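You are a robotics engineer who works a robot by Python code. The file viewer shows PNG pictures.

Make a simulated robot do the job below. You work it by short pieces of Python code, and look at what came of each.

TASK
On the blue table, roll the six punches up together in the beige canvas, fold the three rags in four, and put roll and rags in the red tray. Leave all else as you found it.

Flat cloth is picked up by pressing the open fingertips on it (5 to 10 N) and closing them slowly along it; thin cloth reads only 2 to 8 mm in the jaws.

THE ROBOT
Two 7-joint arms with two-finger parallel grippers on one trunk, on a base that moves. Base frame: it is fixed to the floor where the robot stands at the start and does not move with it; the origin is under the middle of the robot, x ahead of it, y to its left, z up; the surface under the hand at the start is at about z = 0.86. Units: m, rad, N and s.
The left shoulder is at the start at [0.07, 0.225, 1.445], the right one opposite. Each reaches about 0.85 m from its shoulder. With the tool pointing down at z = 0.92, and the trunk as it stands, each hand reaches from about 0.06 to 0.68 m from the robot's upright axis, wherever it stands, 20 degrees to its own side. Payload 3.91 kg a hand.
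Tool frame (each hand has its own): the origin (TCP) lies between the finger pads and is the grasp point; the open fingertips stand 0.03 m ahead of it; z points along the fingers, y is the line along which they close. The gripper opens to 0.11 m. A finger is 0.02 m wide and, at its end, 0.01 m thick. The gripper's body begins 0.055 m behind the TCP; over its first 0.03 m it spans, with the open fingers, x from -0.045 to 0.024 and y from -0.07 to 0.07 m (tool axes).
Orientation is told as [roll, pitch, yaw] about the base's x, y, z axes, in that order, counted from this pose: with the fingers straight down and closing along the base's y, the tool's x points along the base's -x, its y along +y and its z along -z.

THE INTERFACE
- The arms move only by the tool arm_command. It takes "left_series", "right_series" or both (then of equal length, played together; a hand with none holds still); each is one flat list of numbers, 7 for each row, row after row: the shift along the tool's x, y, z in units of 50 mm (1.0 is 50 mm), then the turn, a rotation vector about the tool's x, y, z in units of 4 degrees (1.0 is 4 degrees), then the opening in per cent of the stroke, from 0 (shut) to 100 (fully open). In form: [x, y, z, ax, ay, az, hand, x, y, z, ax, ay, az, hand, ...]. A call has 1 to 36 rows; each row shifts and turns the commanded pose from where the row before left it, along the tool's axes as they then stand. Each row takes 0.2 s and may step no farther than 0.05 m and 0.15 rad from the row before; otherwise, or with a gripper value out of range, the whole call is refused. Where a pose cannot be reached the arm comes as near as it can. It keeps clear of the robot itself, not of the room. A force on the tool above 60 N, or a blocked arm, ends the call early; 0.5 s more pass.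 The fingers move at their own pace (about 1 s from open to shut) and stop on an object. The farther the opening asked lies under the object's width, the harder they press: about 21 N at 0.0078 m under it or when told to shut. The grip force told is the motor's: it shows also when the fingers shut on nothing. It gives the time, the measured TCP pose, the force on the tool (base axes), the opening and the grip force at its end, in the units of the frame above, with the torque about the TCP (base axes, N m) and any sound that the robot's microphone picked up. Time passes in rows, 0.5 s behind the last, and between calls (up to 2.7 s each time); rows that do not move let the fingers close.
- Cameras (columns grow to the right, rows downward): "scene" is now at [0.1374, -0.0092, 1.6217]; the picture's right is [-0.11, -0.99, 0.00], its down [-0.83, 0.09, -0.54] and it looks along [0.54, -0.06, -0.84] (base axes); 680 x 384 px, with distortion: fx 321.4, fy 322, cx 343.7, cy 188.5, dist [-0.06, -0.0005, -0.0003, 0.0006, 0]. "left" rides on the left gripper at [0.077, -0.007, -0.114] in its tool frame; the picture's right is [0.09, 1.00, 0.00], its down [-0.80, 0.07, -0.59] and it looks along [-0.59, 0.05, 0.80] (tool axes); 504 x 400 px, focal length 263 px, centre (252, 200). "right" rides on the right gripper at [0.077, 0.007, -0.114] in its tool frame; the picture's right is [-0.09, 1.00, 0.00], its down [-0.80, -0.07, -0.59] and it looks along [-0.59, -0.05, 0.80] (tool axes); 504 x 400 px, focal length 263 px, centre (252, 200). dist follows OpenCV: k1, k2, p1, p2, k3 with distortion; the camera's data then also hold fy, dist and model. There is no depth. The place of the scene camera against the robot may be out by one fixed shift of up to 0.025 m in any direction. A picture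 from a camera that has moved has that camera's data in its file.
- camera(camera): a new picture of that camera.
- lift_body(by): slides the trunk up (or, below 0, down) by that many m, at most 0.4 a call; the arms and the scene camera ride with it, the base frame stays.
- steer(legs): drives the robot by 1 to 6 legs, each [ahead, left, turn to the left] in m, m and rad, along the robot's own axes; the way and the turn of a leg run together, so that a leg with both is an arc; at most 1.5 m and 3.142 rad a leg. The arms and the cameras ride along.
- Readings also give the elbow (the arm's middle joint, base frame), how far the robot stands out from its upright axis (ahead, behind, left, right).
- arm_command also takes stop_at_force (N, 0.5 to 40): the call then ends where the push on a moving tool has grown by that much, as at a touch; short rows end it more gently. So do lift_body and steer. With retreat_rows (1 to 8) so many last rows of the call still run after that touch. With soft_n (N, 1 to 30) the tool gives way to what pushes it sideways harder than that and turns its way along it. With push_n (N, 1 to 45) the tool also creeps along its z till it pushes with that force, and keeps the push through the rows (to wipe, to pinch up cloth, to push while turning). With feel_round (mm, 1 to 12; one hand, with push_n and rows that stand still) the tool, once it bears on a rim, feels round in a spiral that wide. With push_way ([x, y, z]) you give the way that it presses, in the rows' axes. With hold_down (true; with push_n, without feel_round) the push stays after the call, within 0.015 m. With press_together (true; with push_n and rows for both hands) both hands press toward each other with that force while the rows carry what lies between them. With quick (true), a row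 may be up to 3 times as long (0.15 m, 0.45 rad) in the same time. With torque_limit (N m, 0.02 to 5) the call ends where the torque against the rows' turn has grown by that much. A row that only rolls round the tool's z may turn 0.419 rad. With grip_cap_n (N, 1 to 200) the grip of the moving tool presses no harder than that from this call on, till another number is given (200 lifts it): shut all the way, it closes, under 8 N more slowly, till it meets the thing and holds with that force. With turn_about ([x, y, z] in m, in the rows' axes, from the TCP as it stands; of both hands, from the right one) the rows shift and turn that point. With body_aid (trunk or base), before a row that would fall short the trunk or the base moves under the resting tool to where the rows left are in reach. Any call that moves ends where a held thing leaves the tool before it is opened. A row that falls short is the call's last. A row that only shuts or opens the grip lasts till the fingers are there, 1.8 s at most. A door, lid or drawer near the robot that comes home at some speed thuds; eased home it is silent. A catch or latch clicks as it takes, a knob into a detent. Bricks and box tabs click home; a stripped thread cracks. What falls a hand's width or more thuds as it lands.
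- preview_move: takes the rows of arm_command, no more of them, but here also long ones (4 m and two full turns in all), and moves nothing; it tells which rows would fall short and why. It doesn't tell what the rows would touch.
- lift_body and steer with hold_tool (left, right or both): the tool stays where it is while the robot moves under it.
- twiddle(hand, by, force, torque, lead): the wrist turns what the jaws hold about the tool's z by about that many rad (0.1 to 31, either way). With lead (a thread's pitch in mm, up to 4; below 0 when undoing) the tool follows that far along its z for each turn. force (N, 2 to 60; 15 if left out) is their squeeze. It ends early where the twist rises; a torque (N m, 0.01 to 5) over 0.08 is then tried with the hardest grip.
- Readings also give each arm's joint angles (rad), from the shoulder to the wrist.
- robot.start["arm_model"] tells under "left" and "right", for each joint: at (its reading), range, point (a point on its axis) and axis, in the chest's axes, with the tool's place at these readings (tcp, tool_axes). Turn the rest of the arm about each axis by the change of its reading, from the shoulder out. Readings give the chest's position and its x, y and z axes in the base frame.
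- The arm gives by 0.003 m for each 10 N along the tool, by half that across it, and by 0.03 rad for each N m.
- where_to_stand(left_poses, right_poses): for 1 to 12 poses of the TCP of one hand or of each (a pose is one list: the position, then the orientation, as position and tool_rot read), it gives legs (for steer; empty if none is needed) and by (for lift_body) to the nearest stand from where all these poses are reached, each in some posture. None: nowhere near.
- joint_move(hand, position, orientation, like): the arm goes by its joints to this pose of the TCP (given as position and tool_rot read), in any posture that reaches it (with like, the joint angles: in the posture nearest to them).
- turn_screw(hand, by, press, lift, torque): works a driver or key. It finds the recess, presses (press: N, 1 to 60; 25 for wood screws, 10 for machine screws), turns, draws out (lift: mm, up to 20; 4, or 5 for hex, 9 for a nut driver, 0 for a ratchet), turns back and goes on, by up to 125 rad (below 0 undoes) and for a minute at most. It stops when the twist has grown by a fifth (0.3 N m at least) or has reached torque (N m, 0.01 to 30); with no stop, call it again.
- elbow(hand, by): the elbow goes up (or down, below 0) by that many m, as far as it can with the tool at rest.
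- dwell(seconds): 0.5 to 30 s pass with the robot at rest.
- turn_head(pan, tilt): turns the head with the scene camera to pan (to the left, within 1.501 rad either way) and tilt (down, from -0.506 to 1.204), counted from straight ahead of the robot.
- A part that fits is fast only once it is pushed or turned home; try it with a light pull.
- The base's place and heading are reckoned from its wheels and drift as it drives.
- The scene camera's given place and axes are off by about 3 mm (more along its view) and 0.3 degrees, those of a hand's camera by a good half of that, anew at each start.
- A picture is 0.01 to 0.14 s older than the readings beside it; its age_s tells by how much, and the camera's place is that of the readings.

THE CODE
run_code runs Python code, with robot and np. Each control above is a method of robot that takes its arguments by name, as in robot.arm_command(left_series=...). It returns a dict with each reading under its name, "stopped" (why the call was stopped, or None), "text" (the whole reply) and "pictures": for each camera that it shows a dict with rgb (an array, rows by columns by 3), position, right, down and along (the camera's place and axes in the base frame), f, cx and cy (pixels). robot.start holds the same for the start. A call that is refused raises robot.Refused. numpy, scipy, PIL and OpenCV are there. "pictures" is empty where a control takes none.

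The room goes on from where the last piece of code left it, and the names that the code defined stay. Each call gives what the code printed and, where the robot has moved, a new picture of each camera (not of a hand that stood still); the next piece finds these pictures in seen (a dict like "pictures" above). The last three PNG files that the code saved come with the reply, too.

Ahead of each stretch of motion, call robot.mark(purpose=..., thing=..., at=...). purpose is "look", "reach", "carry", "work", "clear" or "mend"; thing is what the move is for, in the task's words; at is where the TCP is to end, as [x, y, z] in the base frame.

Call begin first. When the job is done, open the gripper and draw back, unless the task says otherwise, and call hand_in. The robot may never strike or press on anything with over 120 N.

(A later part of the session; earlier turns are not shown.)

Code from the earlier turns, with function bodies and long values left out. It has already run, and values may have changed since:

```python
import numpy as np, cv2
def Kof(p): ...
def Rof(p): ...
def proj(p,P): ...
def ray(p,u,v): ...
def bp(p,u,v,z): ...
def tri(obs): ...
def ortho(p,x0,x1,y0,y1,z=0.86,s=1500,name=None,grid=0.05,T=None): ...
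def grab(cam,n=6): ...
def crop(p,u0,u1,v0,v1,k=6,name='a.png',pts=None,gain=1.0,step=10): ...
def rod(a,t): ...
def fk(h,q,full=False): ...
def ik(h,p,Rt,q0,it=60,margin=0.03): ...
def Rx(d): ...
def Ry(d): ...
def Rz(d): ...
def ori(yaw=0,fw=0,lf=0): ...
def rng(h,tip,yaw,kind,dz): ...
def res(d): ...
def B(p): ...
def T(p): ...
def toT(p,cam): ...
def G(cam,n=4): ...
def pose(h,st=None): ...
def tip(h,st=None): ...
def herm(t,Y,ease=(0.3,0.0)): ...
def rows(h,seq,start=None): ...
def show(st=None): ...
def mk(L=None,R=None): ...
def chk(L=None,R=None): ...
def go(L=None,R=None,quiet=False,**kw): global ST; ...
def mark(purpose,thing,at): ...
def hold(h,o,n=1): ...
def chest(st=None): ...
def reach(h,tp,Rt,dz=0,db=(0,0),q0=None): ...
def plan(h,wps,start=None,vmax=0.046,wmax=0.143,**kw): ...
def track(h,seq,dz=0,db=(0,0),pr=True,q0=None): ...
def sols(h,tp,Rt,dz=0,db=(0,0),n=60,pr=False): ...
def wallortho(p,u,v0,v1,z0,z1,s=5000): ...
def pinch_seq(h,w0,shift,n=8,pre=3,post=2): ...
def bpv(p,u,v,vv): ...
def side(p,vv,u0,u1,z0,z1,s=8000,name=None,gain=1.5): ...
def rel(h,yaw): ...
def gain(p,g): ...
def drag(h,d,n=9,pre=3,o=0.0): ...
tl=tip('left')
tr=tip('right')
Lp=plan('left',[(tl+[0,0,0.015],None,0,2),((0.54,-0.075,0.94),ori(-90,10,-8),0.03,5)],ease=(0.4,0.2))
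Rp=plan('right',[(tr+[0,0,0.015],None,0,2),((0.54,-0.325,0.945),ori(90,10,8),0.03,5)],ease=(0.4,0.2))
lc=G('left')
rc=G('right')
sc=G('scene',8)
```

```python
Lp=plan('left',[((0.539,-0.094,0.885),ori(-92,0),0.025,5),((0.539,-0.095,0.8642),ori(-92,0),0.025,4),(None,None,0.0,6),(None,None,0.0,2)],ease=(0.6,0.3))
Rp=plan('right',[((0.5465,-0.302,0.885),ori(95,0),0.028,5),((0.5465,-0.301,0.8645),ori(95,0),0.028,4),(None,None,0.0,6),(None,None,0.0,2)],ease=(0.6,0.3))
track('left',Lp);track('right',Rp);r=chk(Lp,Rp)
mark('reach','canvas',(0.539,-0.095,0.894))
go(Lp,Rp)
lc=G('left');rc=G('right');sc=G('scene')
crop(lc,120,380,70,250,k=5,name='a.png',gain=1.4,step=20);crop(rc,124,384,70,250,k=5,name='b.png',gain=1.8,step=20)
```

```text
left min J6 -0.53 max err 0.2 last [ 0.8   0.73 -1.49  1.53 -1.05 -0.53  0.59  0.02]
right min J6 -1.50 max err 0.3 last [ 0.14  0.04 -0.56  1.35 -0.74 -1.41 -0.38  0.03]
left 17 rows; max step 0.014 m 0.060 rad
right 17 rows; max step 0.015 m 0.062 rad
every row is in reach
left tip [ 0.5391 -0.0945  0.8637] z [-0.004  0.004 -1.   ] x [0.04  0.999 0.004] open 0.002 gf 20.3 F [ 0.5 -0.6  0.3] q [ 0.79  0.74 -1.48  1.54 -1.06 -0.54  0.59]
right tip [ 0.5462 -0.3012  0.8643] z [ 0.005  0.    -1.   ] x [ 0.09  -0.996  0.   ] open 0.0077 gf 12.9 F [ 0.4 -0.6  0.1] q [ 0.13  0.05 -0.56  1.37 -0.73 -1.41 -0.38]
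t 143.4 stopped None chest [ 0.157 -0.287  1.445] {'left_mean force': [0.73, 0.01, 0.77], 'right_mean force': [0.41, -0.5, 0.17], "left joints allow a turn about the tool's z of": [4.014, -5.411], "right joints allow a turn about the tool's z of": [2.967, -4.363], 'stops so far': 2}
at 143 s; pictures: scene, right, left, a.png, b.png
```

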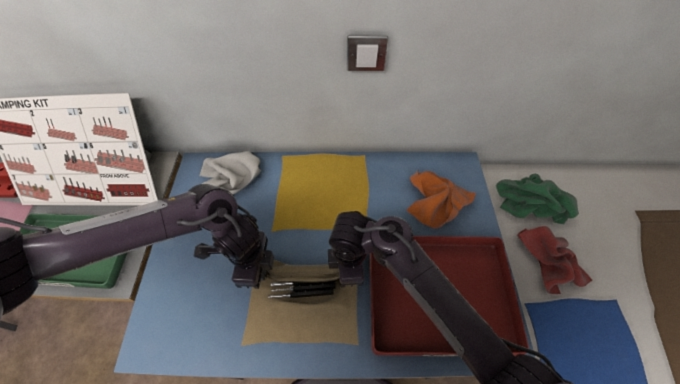

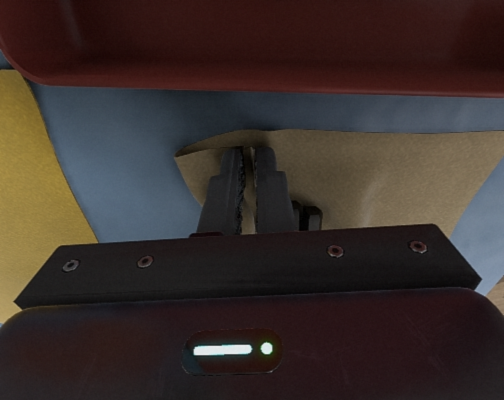

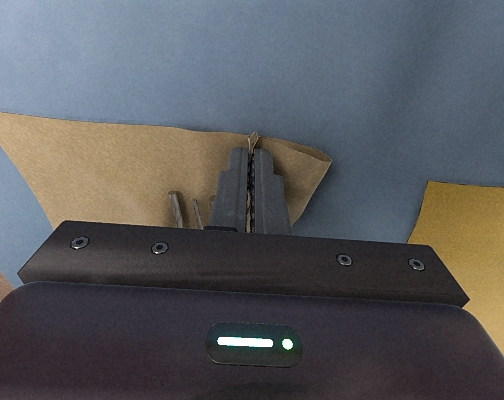

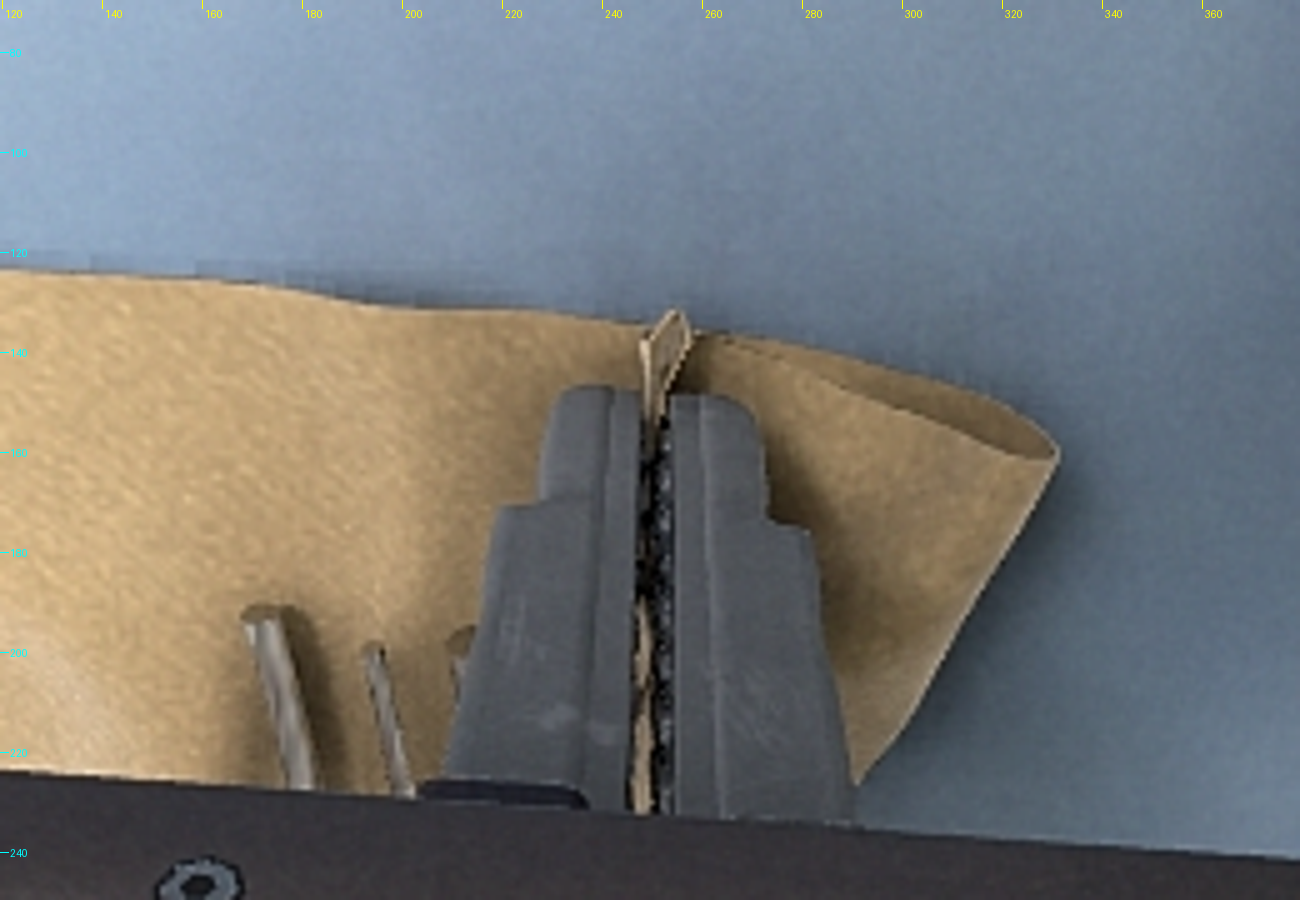

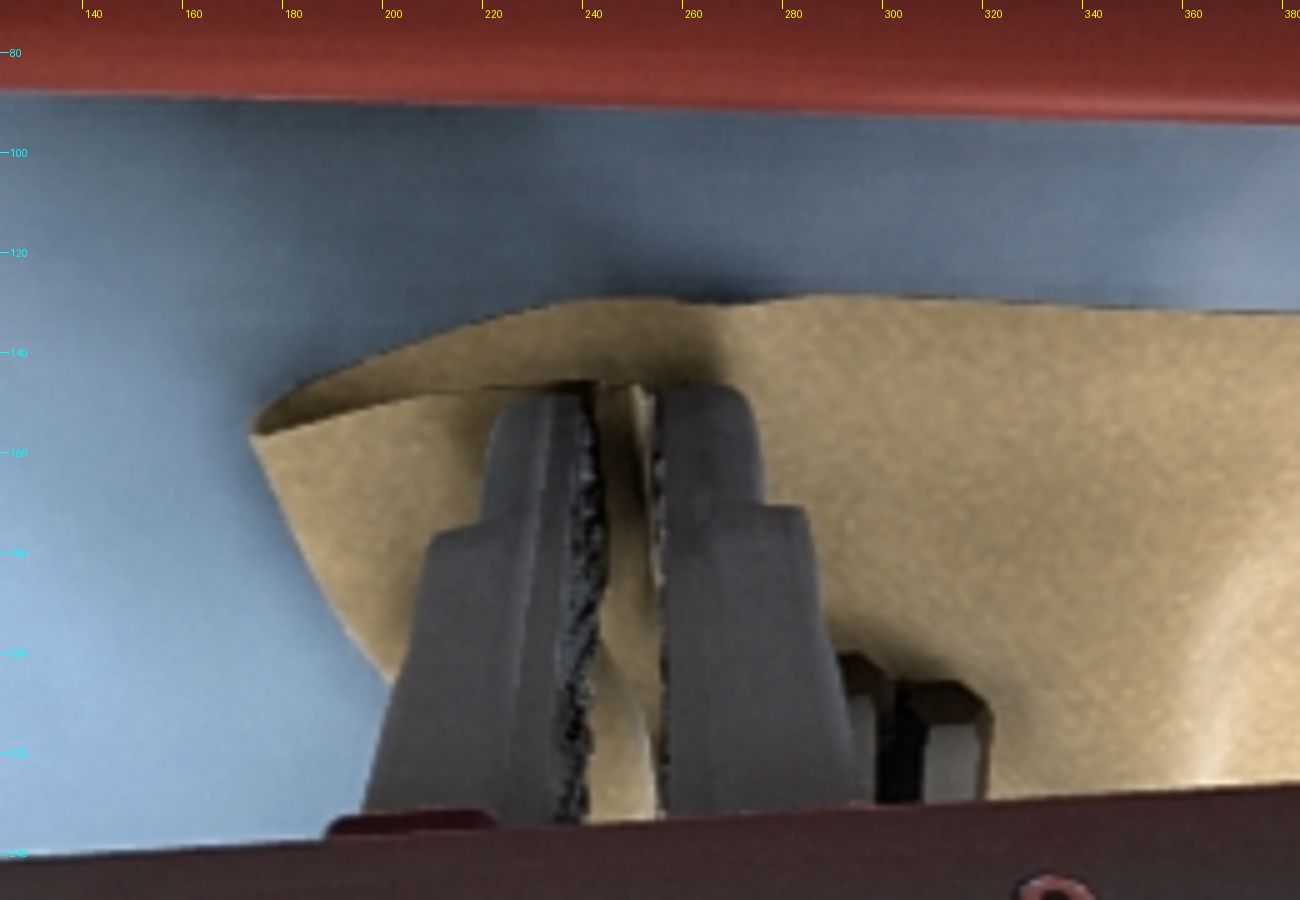

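```python
Lp=plan('left',[((0.543,-0.094,0.90),ori(-91,5),0,4),((0.541,-0.092,0.94),ori(-90,12),0,5)],ease=(0.4,0.3))
Rp=plan('right',[((0.55,-0.303,0.90),ori(93,5),0,4),((0.546,-0.305,0.94),ori(91,12),0,5)],ease=(0.4,0.3))
track('left',Lp);track('right',Rp);r=chk(Lp,Rp)
mark('work','canvas',(0.535,-0.092,0.969))
go(Lp,Rp)
lc=G('left');rc=G('right');sc=G('scene')
crop(lc,120,380,40,250,k=5,name='a.png',gain=1.4,step=20);crop(rc,124,384,40,250,k=5,name='b.png',gain=1.8,step=20)
crop(sc,235,375,235,325,k=11,name='c.png',gain=1.8)
```

```text
left min J6 -0.72 max err 0.1 last [ 0.81  0.93 -1.45  1.91 -1.02 -0.72  0.73  0.11]
right min J6 -1.49 max err 0.2 last [ 0.06  0.18 -0.66  1.73 -0.68 -1.49 -0.23  0.01]
left 9 rows; max step 0.011 m 0.027 rad
right 9 rows; max step 0.011 m 0.028 rad
every row is in reach
left tip [ 0.5406 -0.0923  0.9399] z [ 0.211 -0.004 -0.977] x [-0.004  1.    -0.005] open 0.002 gf 21.1 F [ 0.3 -1.1 -1.3] q [ 0.79  0.94 -1.43  1.92 -1.02 -0.73  0.72]
right tip [ 0.5463 -0.304   0.9396] z [ 0.201  0.002 -0.98 ] x [ 0.012 -1.     0.   ] open 0.0075 gf 12.6 F [ 1.2 -0.1 -0.1] q [ 0.06  0.18 -0.65  1.74 -0.68 -1.49 -0.23]
t 145.8 stopped None chest [ 0.157 -0.287  1.445] {"left joints allow a turn about the tool's z of": [4.189, -2.443], "right joints allow a turn about the tool's z of": [4.538, -4.712], 'stops so far': 2}
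at 146 s; pictures: scene, right, left, a.png, b.png, c.png
```

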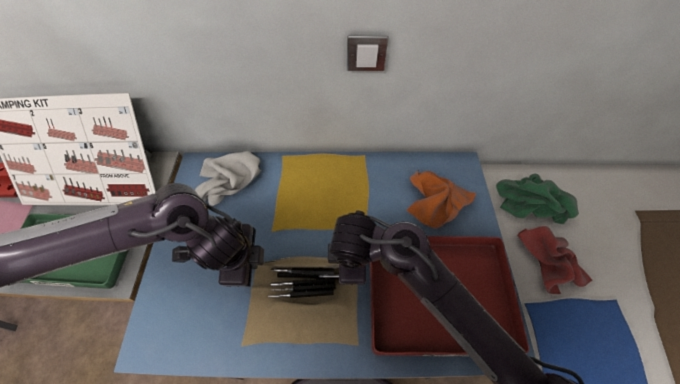

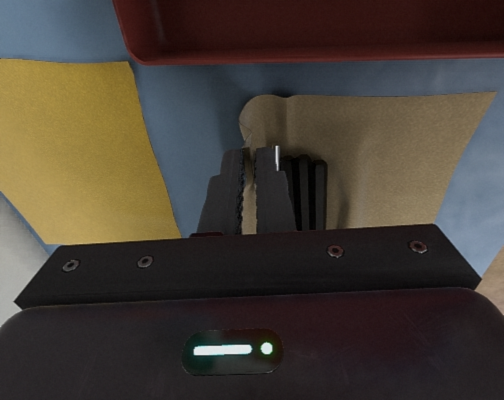

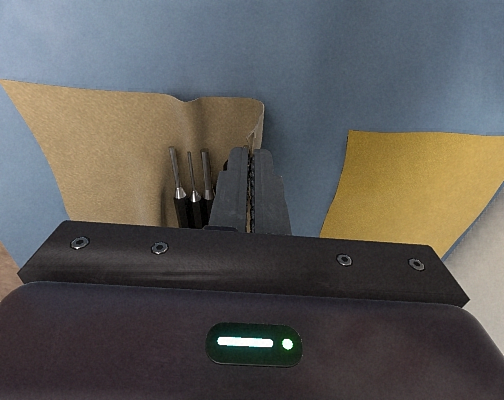

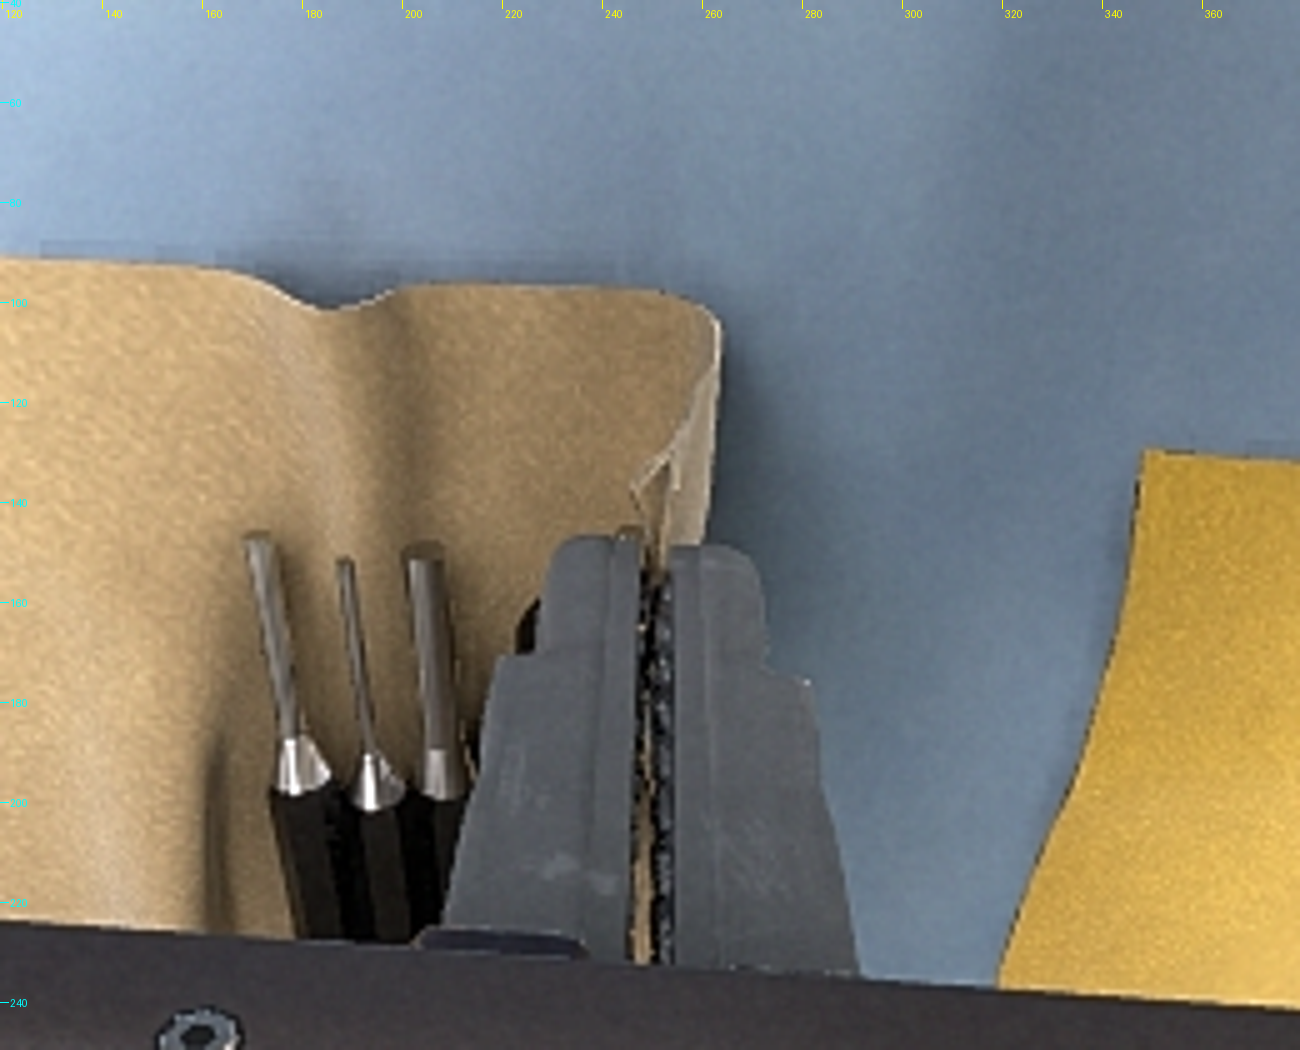

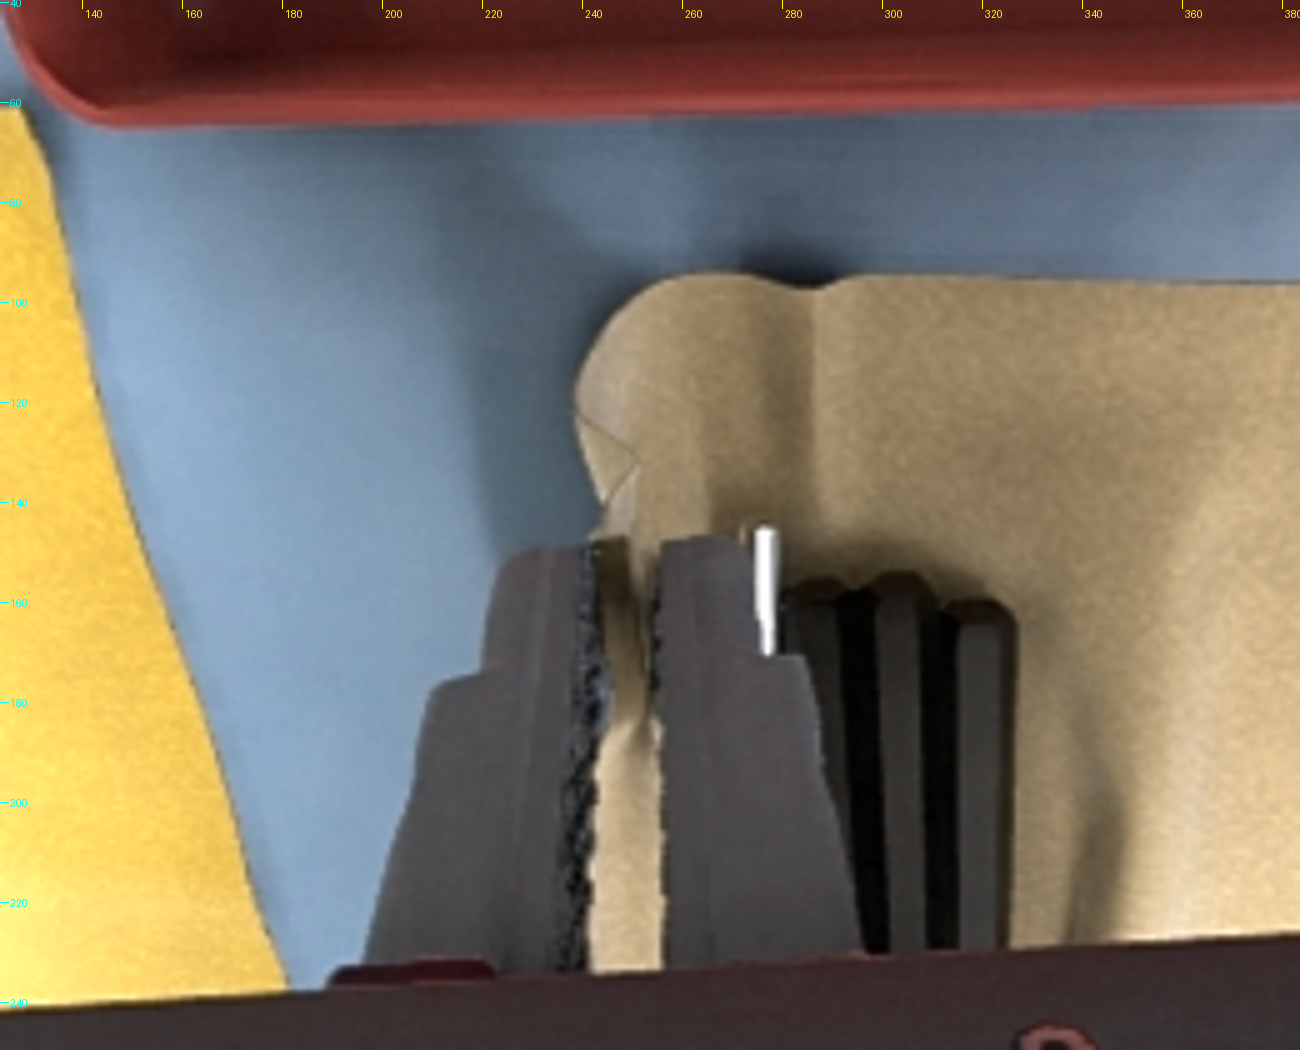

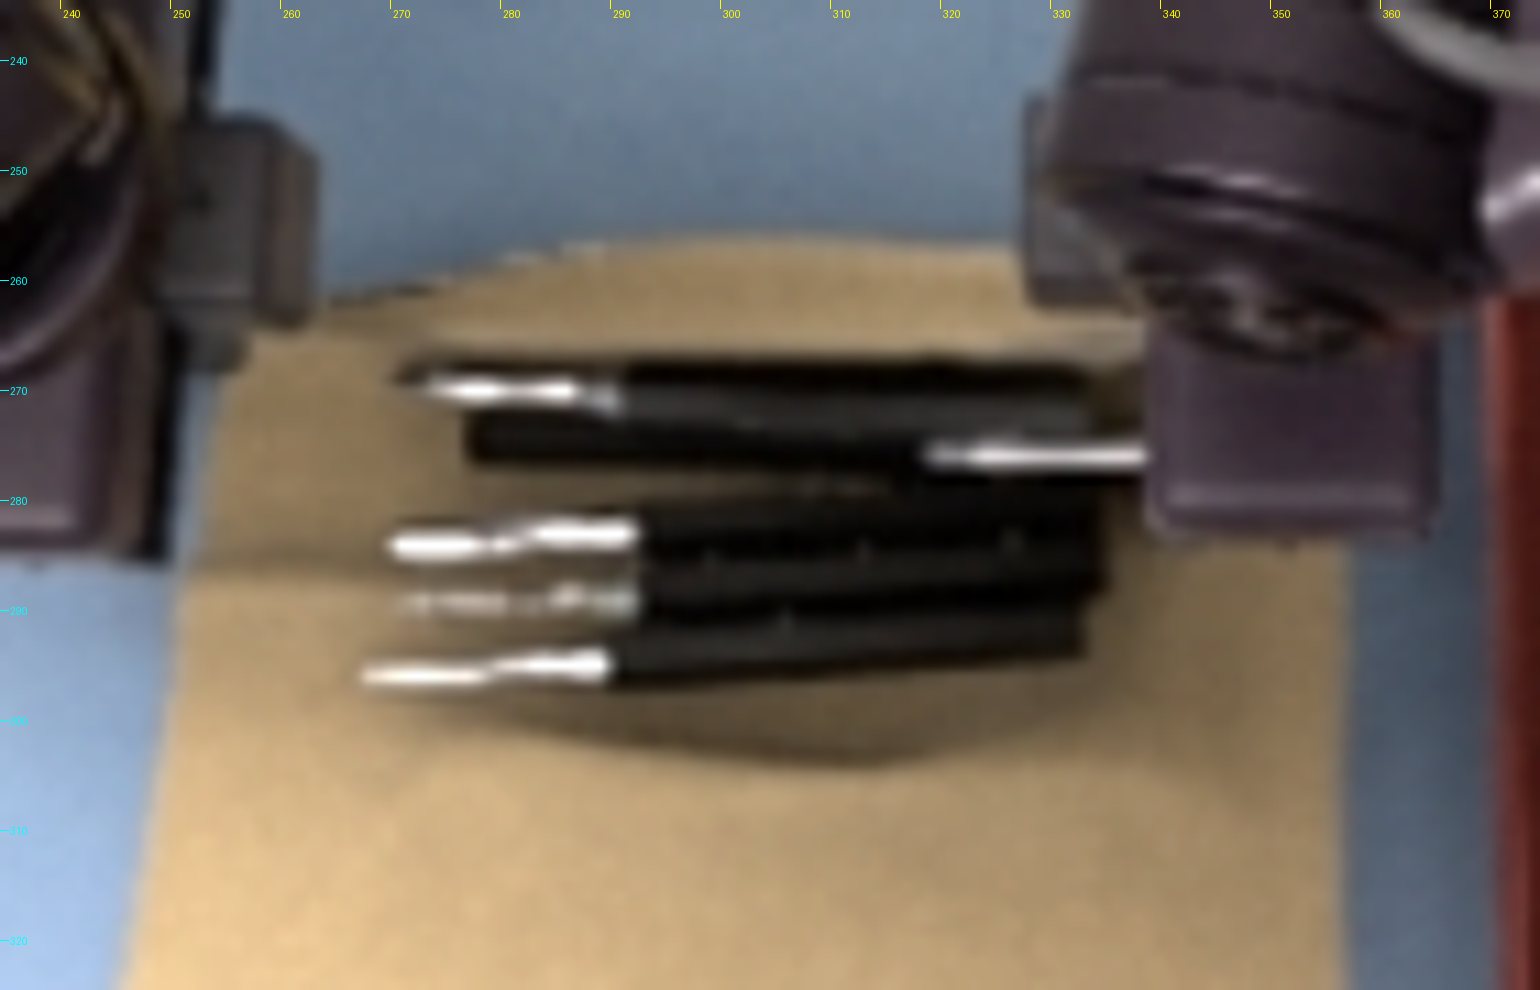

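```python
show()
ps=G('scene',4); pl=G('left',4); pr=G('right',4)
import inspect
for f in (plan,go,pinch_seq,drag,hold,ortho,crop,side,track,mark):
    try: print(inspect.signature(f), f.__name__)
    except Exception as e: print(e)
ortho(ps,0.32,0.95,-0.72,0.22,z=0.86,s=1000,name='o.png',grid=0.05)
from PIL import Image
Image.fromarray(gain(pl,1.0) if False else np.clip(pl['rgb'],0,255).astype(np.uint8)).resize((1008,800),Image.LANCZOS).save('l.png')
Image.fromarray(np.clip(pr['rgb'],0,255).astype(np.uint8)).resize((1008,800),Image.LANCZOS).save('r.png')
```

```text
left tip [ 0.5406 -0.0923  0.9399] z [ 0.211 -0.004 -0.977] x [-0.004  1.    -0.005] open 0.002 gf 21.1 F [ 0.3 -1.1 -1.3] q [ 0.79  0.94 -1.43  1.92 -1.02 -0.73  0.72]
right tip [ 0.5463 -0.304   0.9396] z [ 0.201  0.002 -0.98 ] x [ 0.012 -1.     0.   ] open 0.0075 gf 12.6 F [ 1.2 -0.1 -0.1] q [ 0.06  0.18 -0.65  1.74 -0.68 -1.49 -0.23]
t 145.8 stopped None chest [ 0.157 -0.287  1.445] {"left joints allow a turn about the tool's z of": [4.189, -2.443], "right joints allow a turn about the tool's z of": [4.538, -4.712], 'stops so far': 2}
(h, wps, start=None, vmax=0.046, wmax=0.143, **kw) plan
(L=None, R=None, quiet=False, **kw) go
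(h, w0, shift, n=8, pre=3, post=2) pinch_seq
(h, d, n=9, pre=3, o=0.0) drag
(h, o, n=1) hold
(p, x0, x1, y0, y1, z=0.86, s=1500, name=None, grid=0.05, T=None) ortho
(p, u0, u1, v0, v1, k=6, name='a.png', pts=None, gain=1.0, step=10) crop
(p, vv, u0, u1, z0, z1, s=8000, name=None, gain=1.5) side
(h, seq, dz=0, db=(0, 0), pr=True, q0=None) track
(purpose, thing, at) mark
at 146 s; pictures: o.png, l.png, r.png
```

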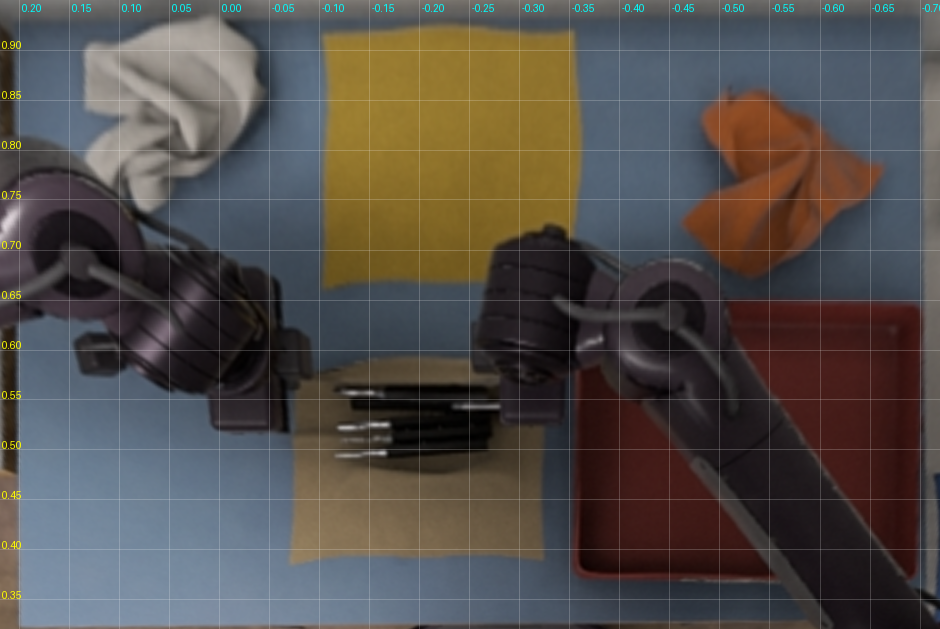

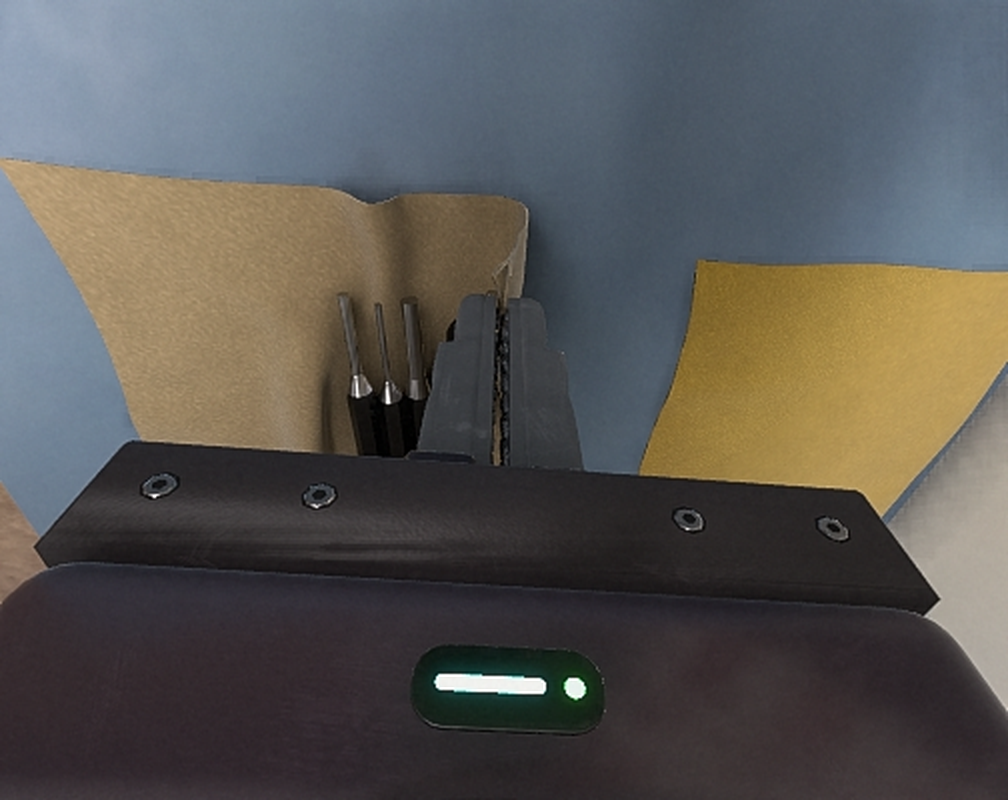

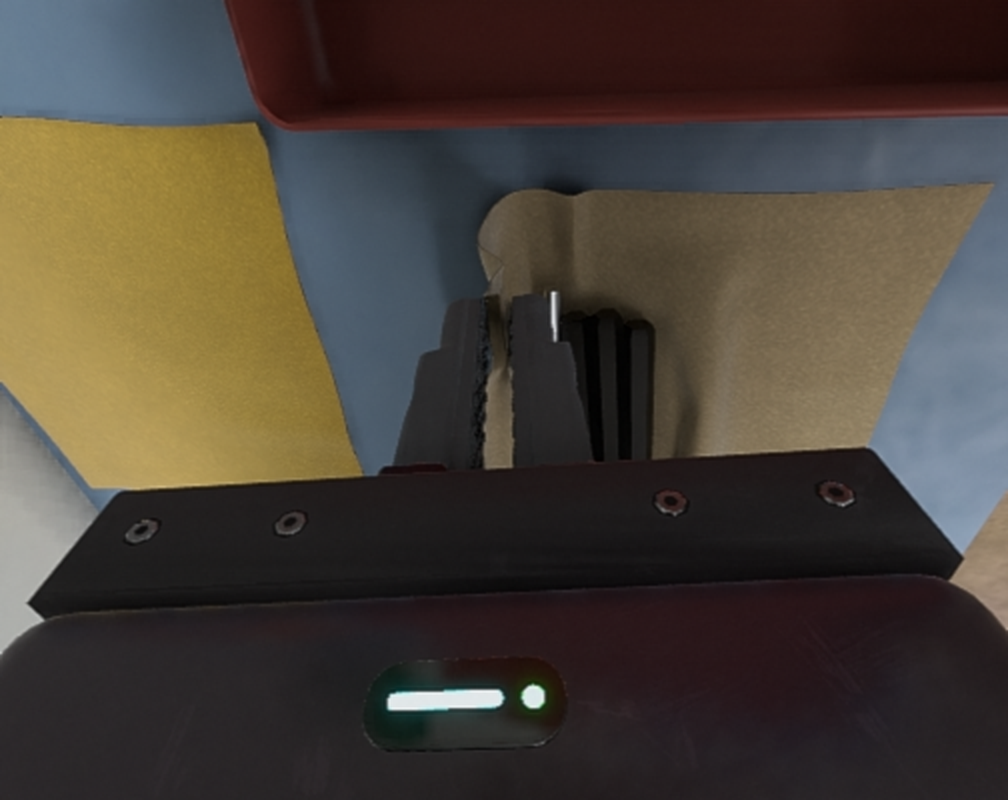

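```python
L=plan('left',[((0.524,-0.0915,0.963),ori(-90,12),0.0,7)],ease=(1,1))
R=plan('right',[((0.527,-0.3045,0.963),ori(91,12),0.0,7)],ease=(1,1))
print(len(L),len(R))
track('left',L);track('right',R)
mark('work','beige canvas',(0.524,-0.0915,0.993))
go(L,R)
ps=G('scene',4); pl=G('left',4); pr=G('right',4)
ortho(ps,0.36,0.66,-0.37,-0.03,z=0.866,s=2800,name='o.png',grid=0.02)
Image.fromarray(np.clip(pl['rgb'],0,255).astype(np.uint8)).resize((1008,800),Image.LANCZOS).save('l.png')
Image.fromarray(np.clip(pr['rgb'],0,255).astype(np.uint8)).resize((1008,800),Image.LANCZOS).save('r.png')
```

```text
7 7
left min J6 -0.73 max err 0.1 last [ 0.81  0.98 -1.41  2.01 -1.11 -0.73  0.81  0.06]
right min J6 -1.57 max err 0.1 last [-0.01  0.16 -0.62  1.84 -0.71 -1.57 -0.24  0.05]
left tip [ 0.5233 -0.0908  0.963 ] z [ 0.209  0.003 -0.978] x [-0.004  1.     0.002] open 0.002 gf 21.0 F [ 0.4 -2.6 -2.2] q [ 0.83  0.98 -1.44  2.03 -1.1  -0.74  0.82]
right tip [ 0.5264 -0.3049  0.963 ] z [ 0.209  0.004 -0.978] x [ 0.021 -1.     0.   ] open 0.0074 gf 12.6 F [ 2.3  0.3 -0.4] q [-0.02  0.17 -0.62  1.85 -0.71 -1.57 -0.24]
t 147.6 stopped None chest [ 0.156 -0.287  1.445] {"left joints allow a turn about the tool's z of": [4.014, -2.269], "right joints allow a turn about the tool's z of": [4.887, -3.316], 'stops so far': 2}
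at 148 s; pictures: scene, right, left, o.png, l.png, r.png
```

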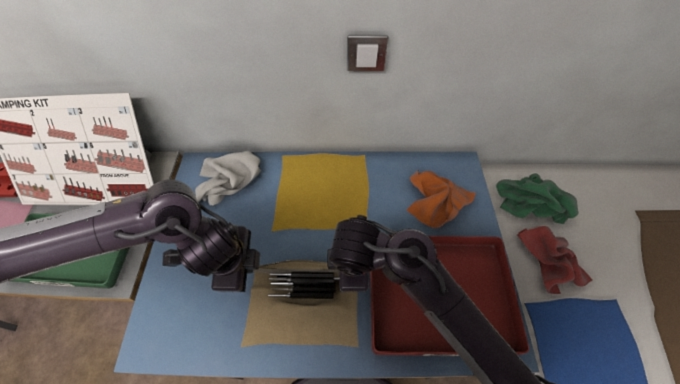

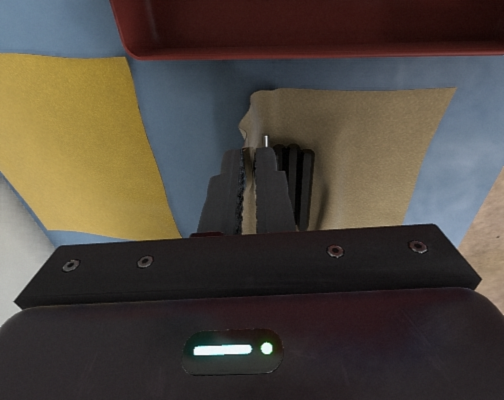

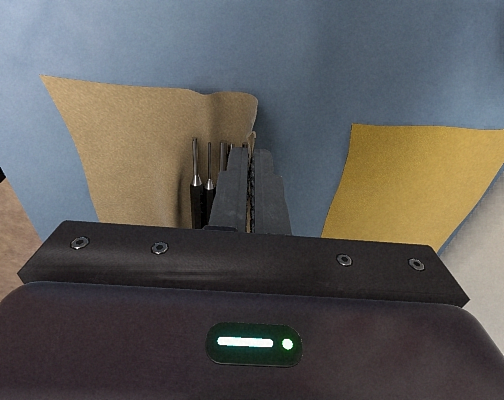

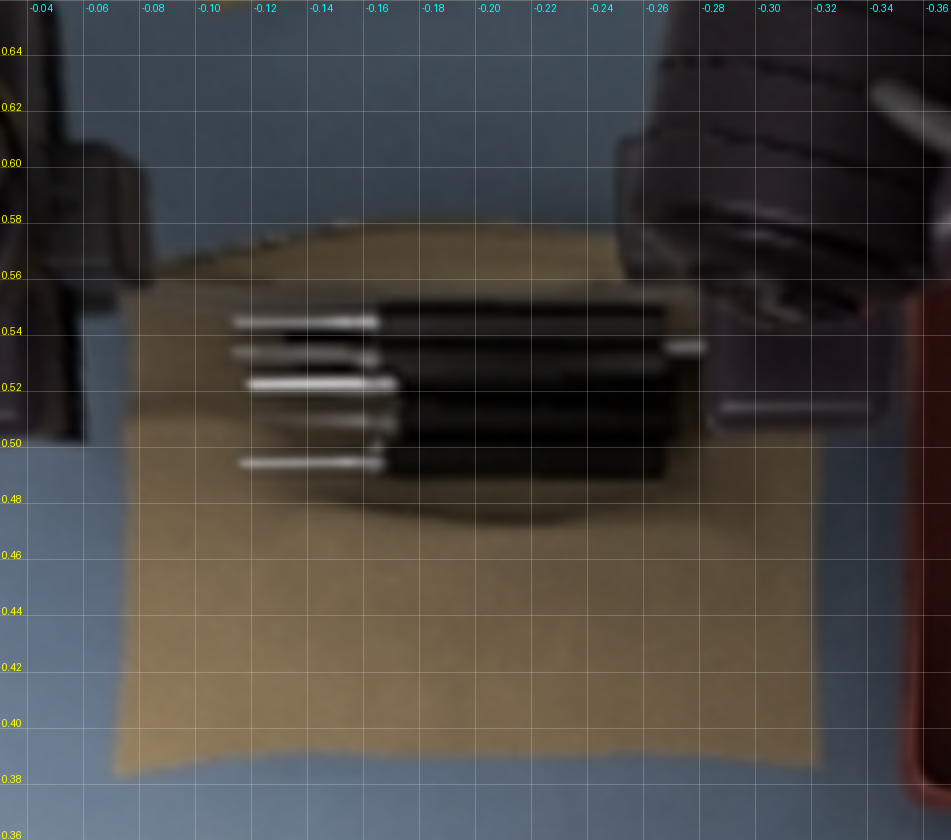

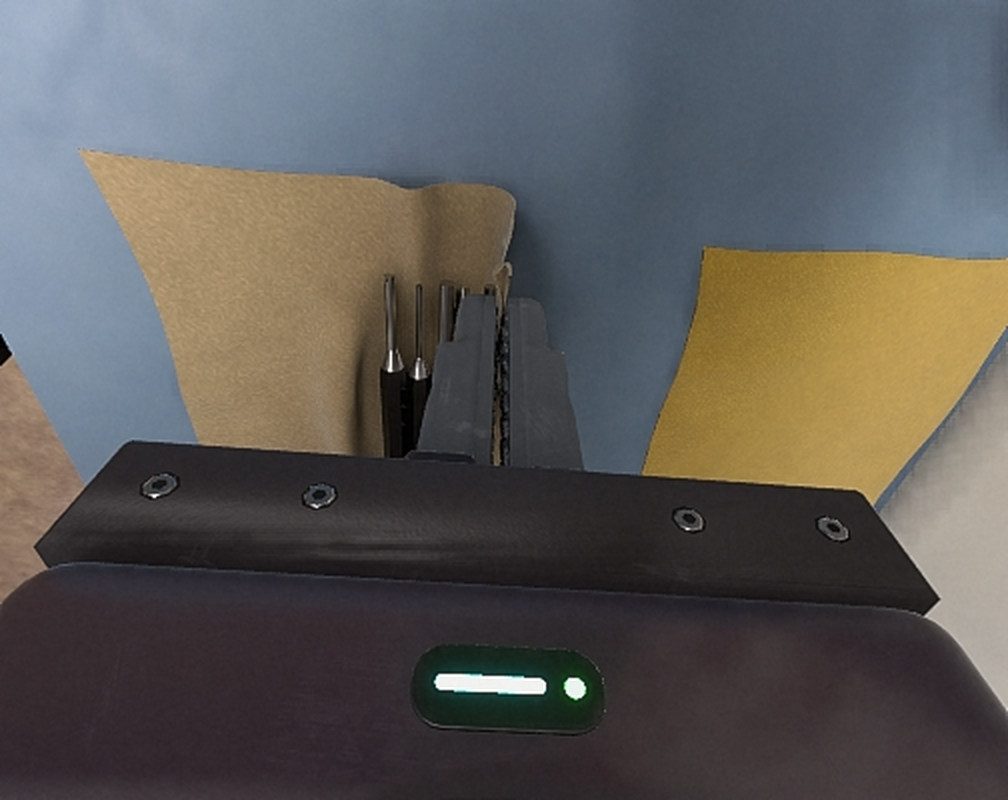

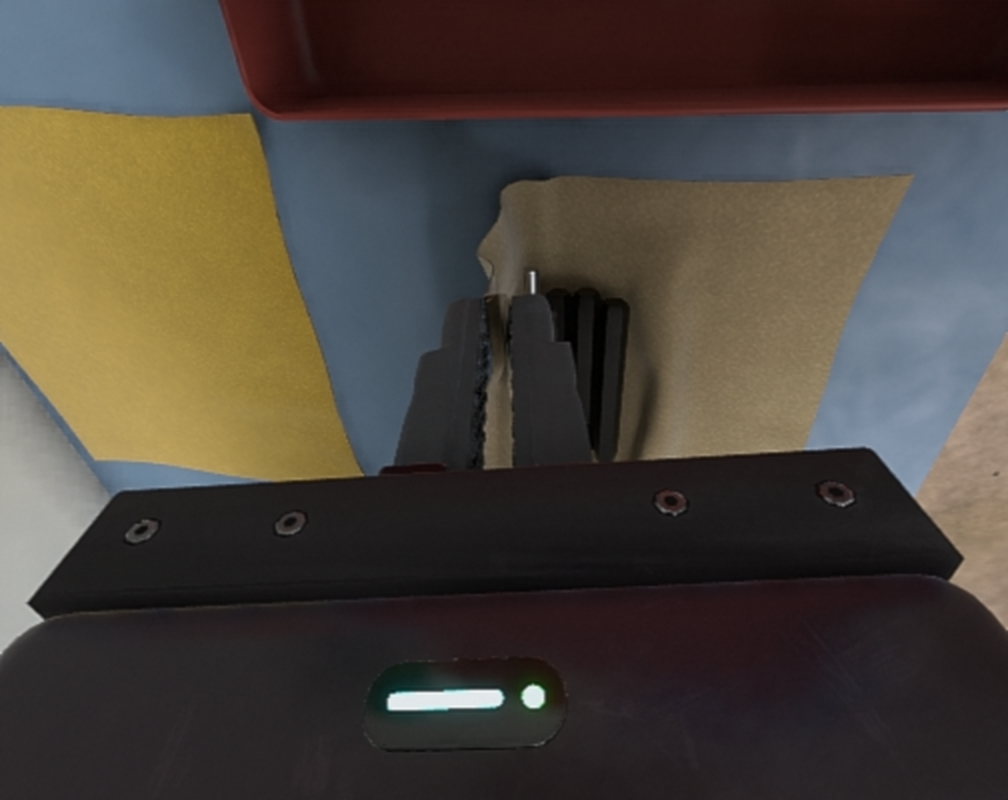

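```python
def flap(v,yaw,du):
    return [((0.497+du,v,0.948),ori(yaw,20),0.0,3),((0.471+du,v,0.915),ori(yaw,28),0.0,3),((0.457+du,v,0.876),ori(yaw,35),0.0,4)]
L=plan('left',flap(-0.0905,-90,0.0),ease=(1,1))
R=plan('right',flap(-0.305,91,0.001),ease=(1,1))
print(len(L),len(R))
track('left',L);track('right',R)
print(chk(L,R))
```

```text
10 10
left min J6 -0.99 max err 0.3 last [ 0.63  0.93 -2.13  1.92  0.74 -0.92 -0.28  0.01]
right min J6 -1.51 max err 0.2 last [ 0.83  0.35 -2.18  1.76  0.05 -1.35  0.5   0.01]
left 10 rows; max step 0.017 m 0.049 rad
right 10 rows; max step 0.017 m 0.049 rad
every row is in reach
{'stopped': None, 'text': 'every row is in reach', 'every row is in reach': '', 'pictures': {}}
at 148 s; pictures: scene
```

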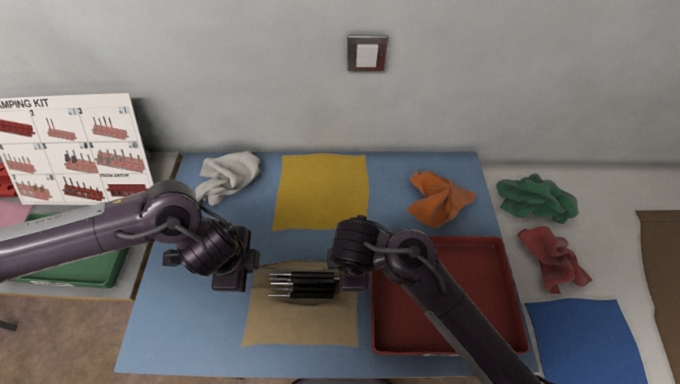

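```python
mark('work','beige canvas',(0.44,-0.0905,0.90))
go(L,R)
def look(o=(0.36,0.66,-0.37,-0.03),z=0.866,s=2800,grid=0.02,hands='lr'):
    global ps,pl,pr
    ps=G('scene',4)
    ortho(ps,*o,z=z,s=s,name='o.png',grid=grid)
    if 'l' in hands:
        pl=G('left',4); Image.fromarray(np.clip(pl['rgb'],0,255).astype(np.uint8)).resize((1008,800),Image.LANCZOS).save('l.png')
    if 'r' in hands:
        pr=G('right',4); Image.fromarray(np.clip(pr['rgb'],0,255).astype(np.uint8)).resize((1008,800),Image.LANCZOS).save('r.png')
look()
```

```text
left tip [ 0.458  -0.091   0.8758] z [ 0.572 -0.005 -0.82 ] x [ 0.005  1.    -0.003] open 0.002 gf 21.3 F [ 1.1 -2.2 -0.8] q [ 0.61  0.94 -2.11  1.92  0.75 -0.91 -0.3 ]
right tip [ 0.4588 -0.3057  0.8763] z [ 0.574 -0.002 -0.819] x [ 0.014 -1.     0.012] open 0.0072 gf 11.8 F [ 2.9 -0.7  1.7] q [ 0.84  0.35 -2.19  1.77  0.04 -1.36  0.52]
t 150.2 stopped None chest [ 0.156 -0.287  1.445] {"left joints allow a turn about the tool's z of": [2.967, -4.712], "right joints allow a turn about the tool's z of": [4.712, -5.061], 'stops so far': 2}
at 150 s; pictures: scene, right, left, o.png, l.png, r.png
```

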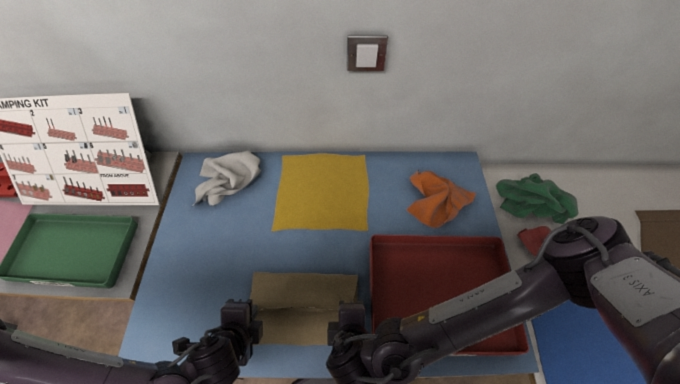

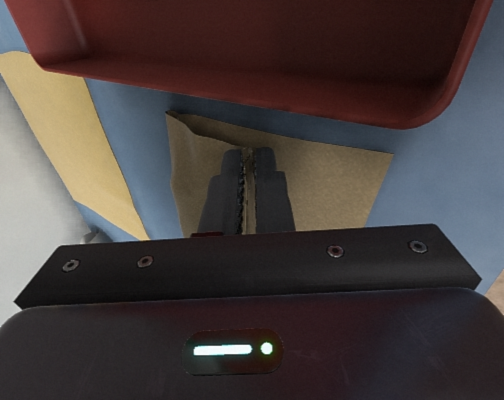

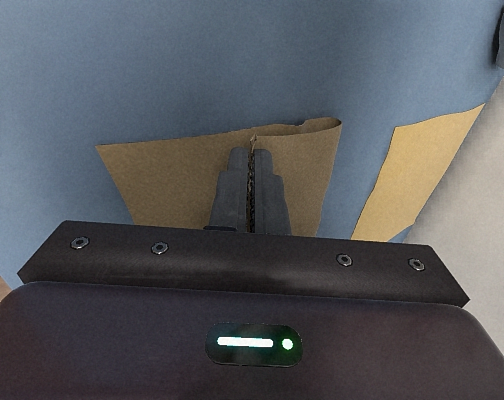

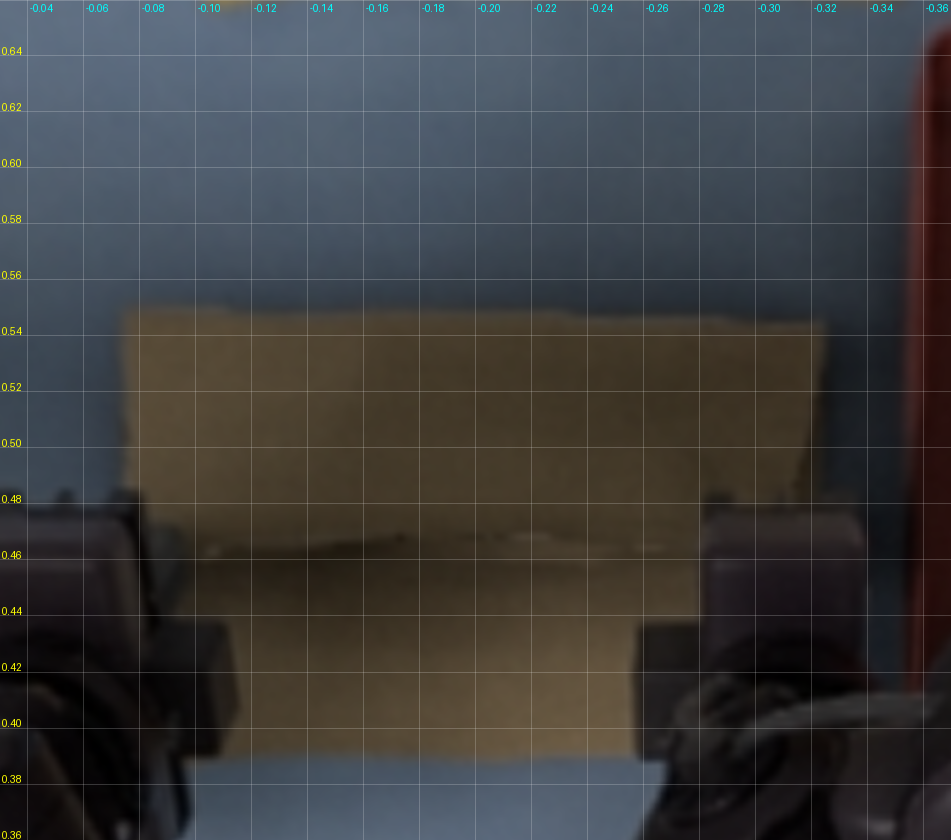

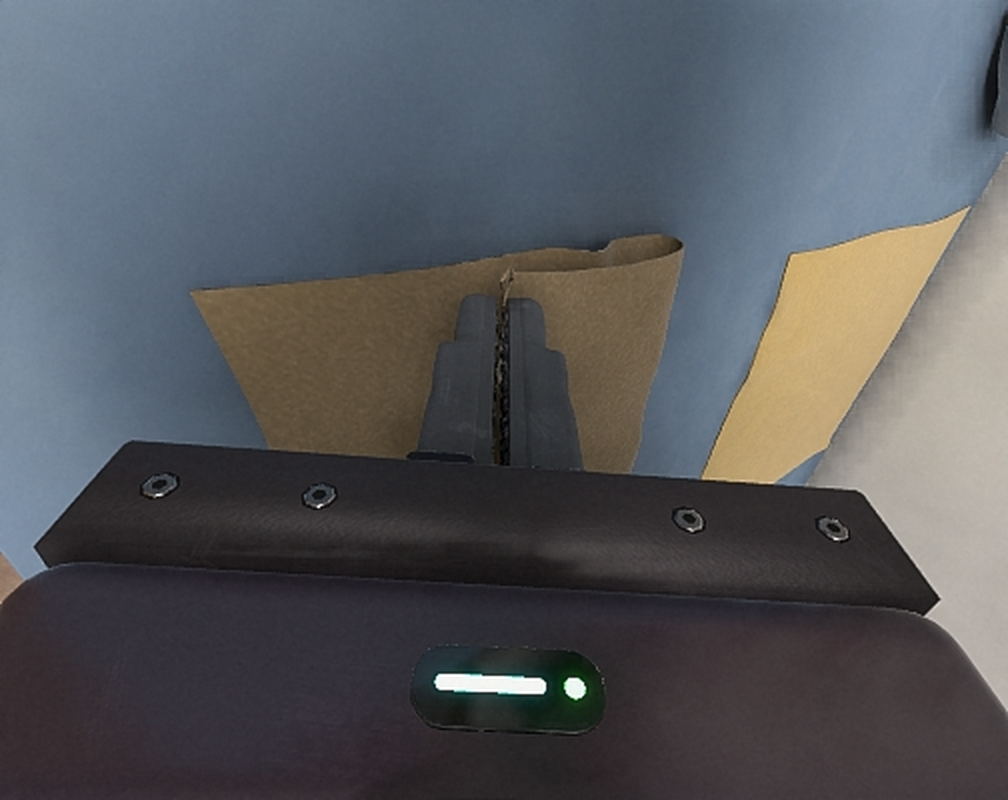

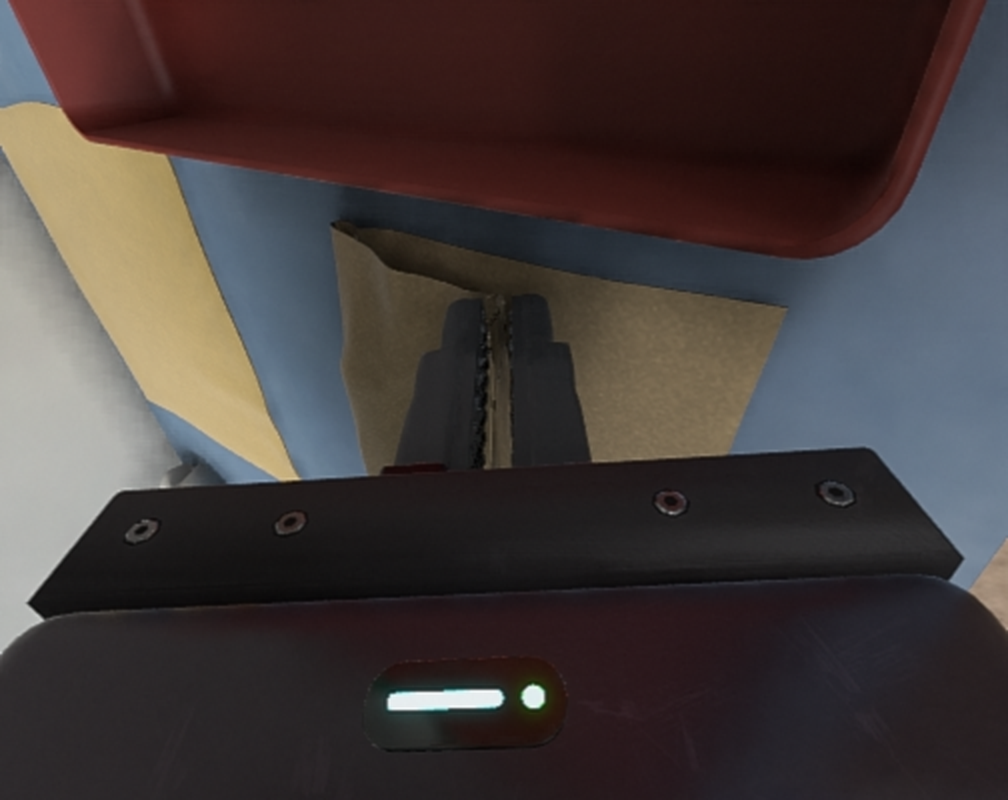

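```python
ps=G('scene',10)
crop(ps,235,375,262,355,k=8,name='a.png',gain=1.9)
crop(pr,150,270,95,235,k=7,name='b.png',gain=2.2)
crop(pl,230,360,100,240,k=7,name='c.png',gain=1.8)
```

```text
at 150 s; pictures: a.png, b.png, c.png
```

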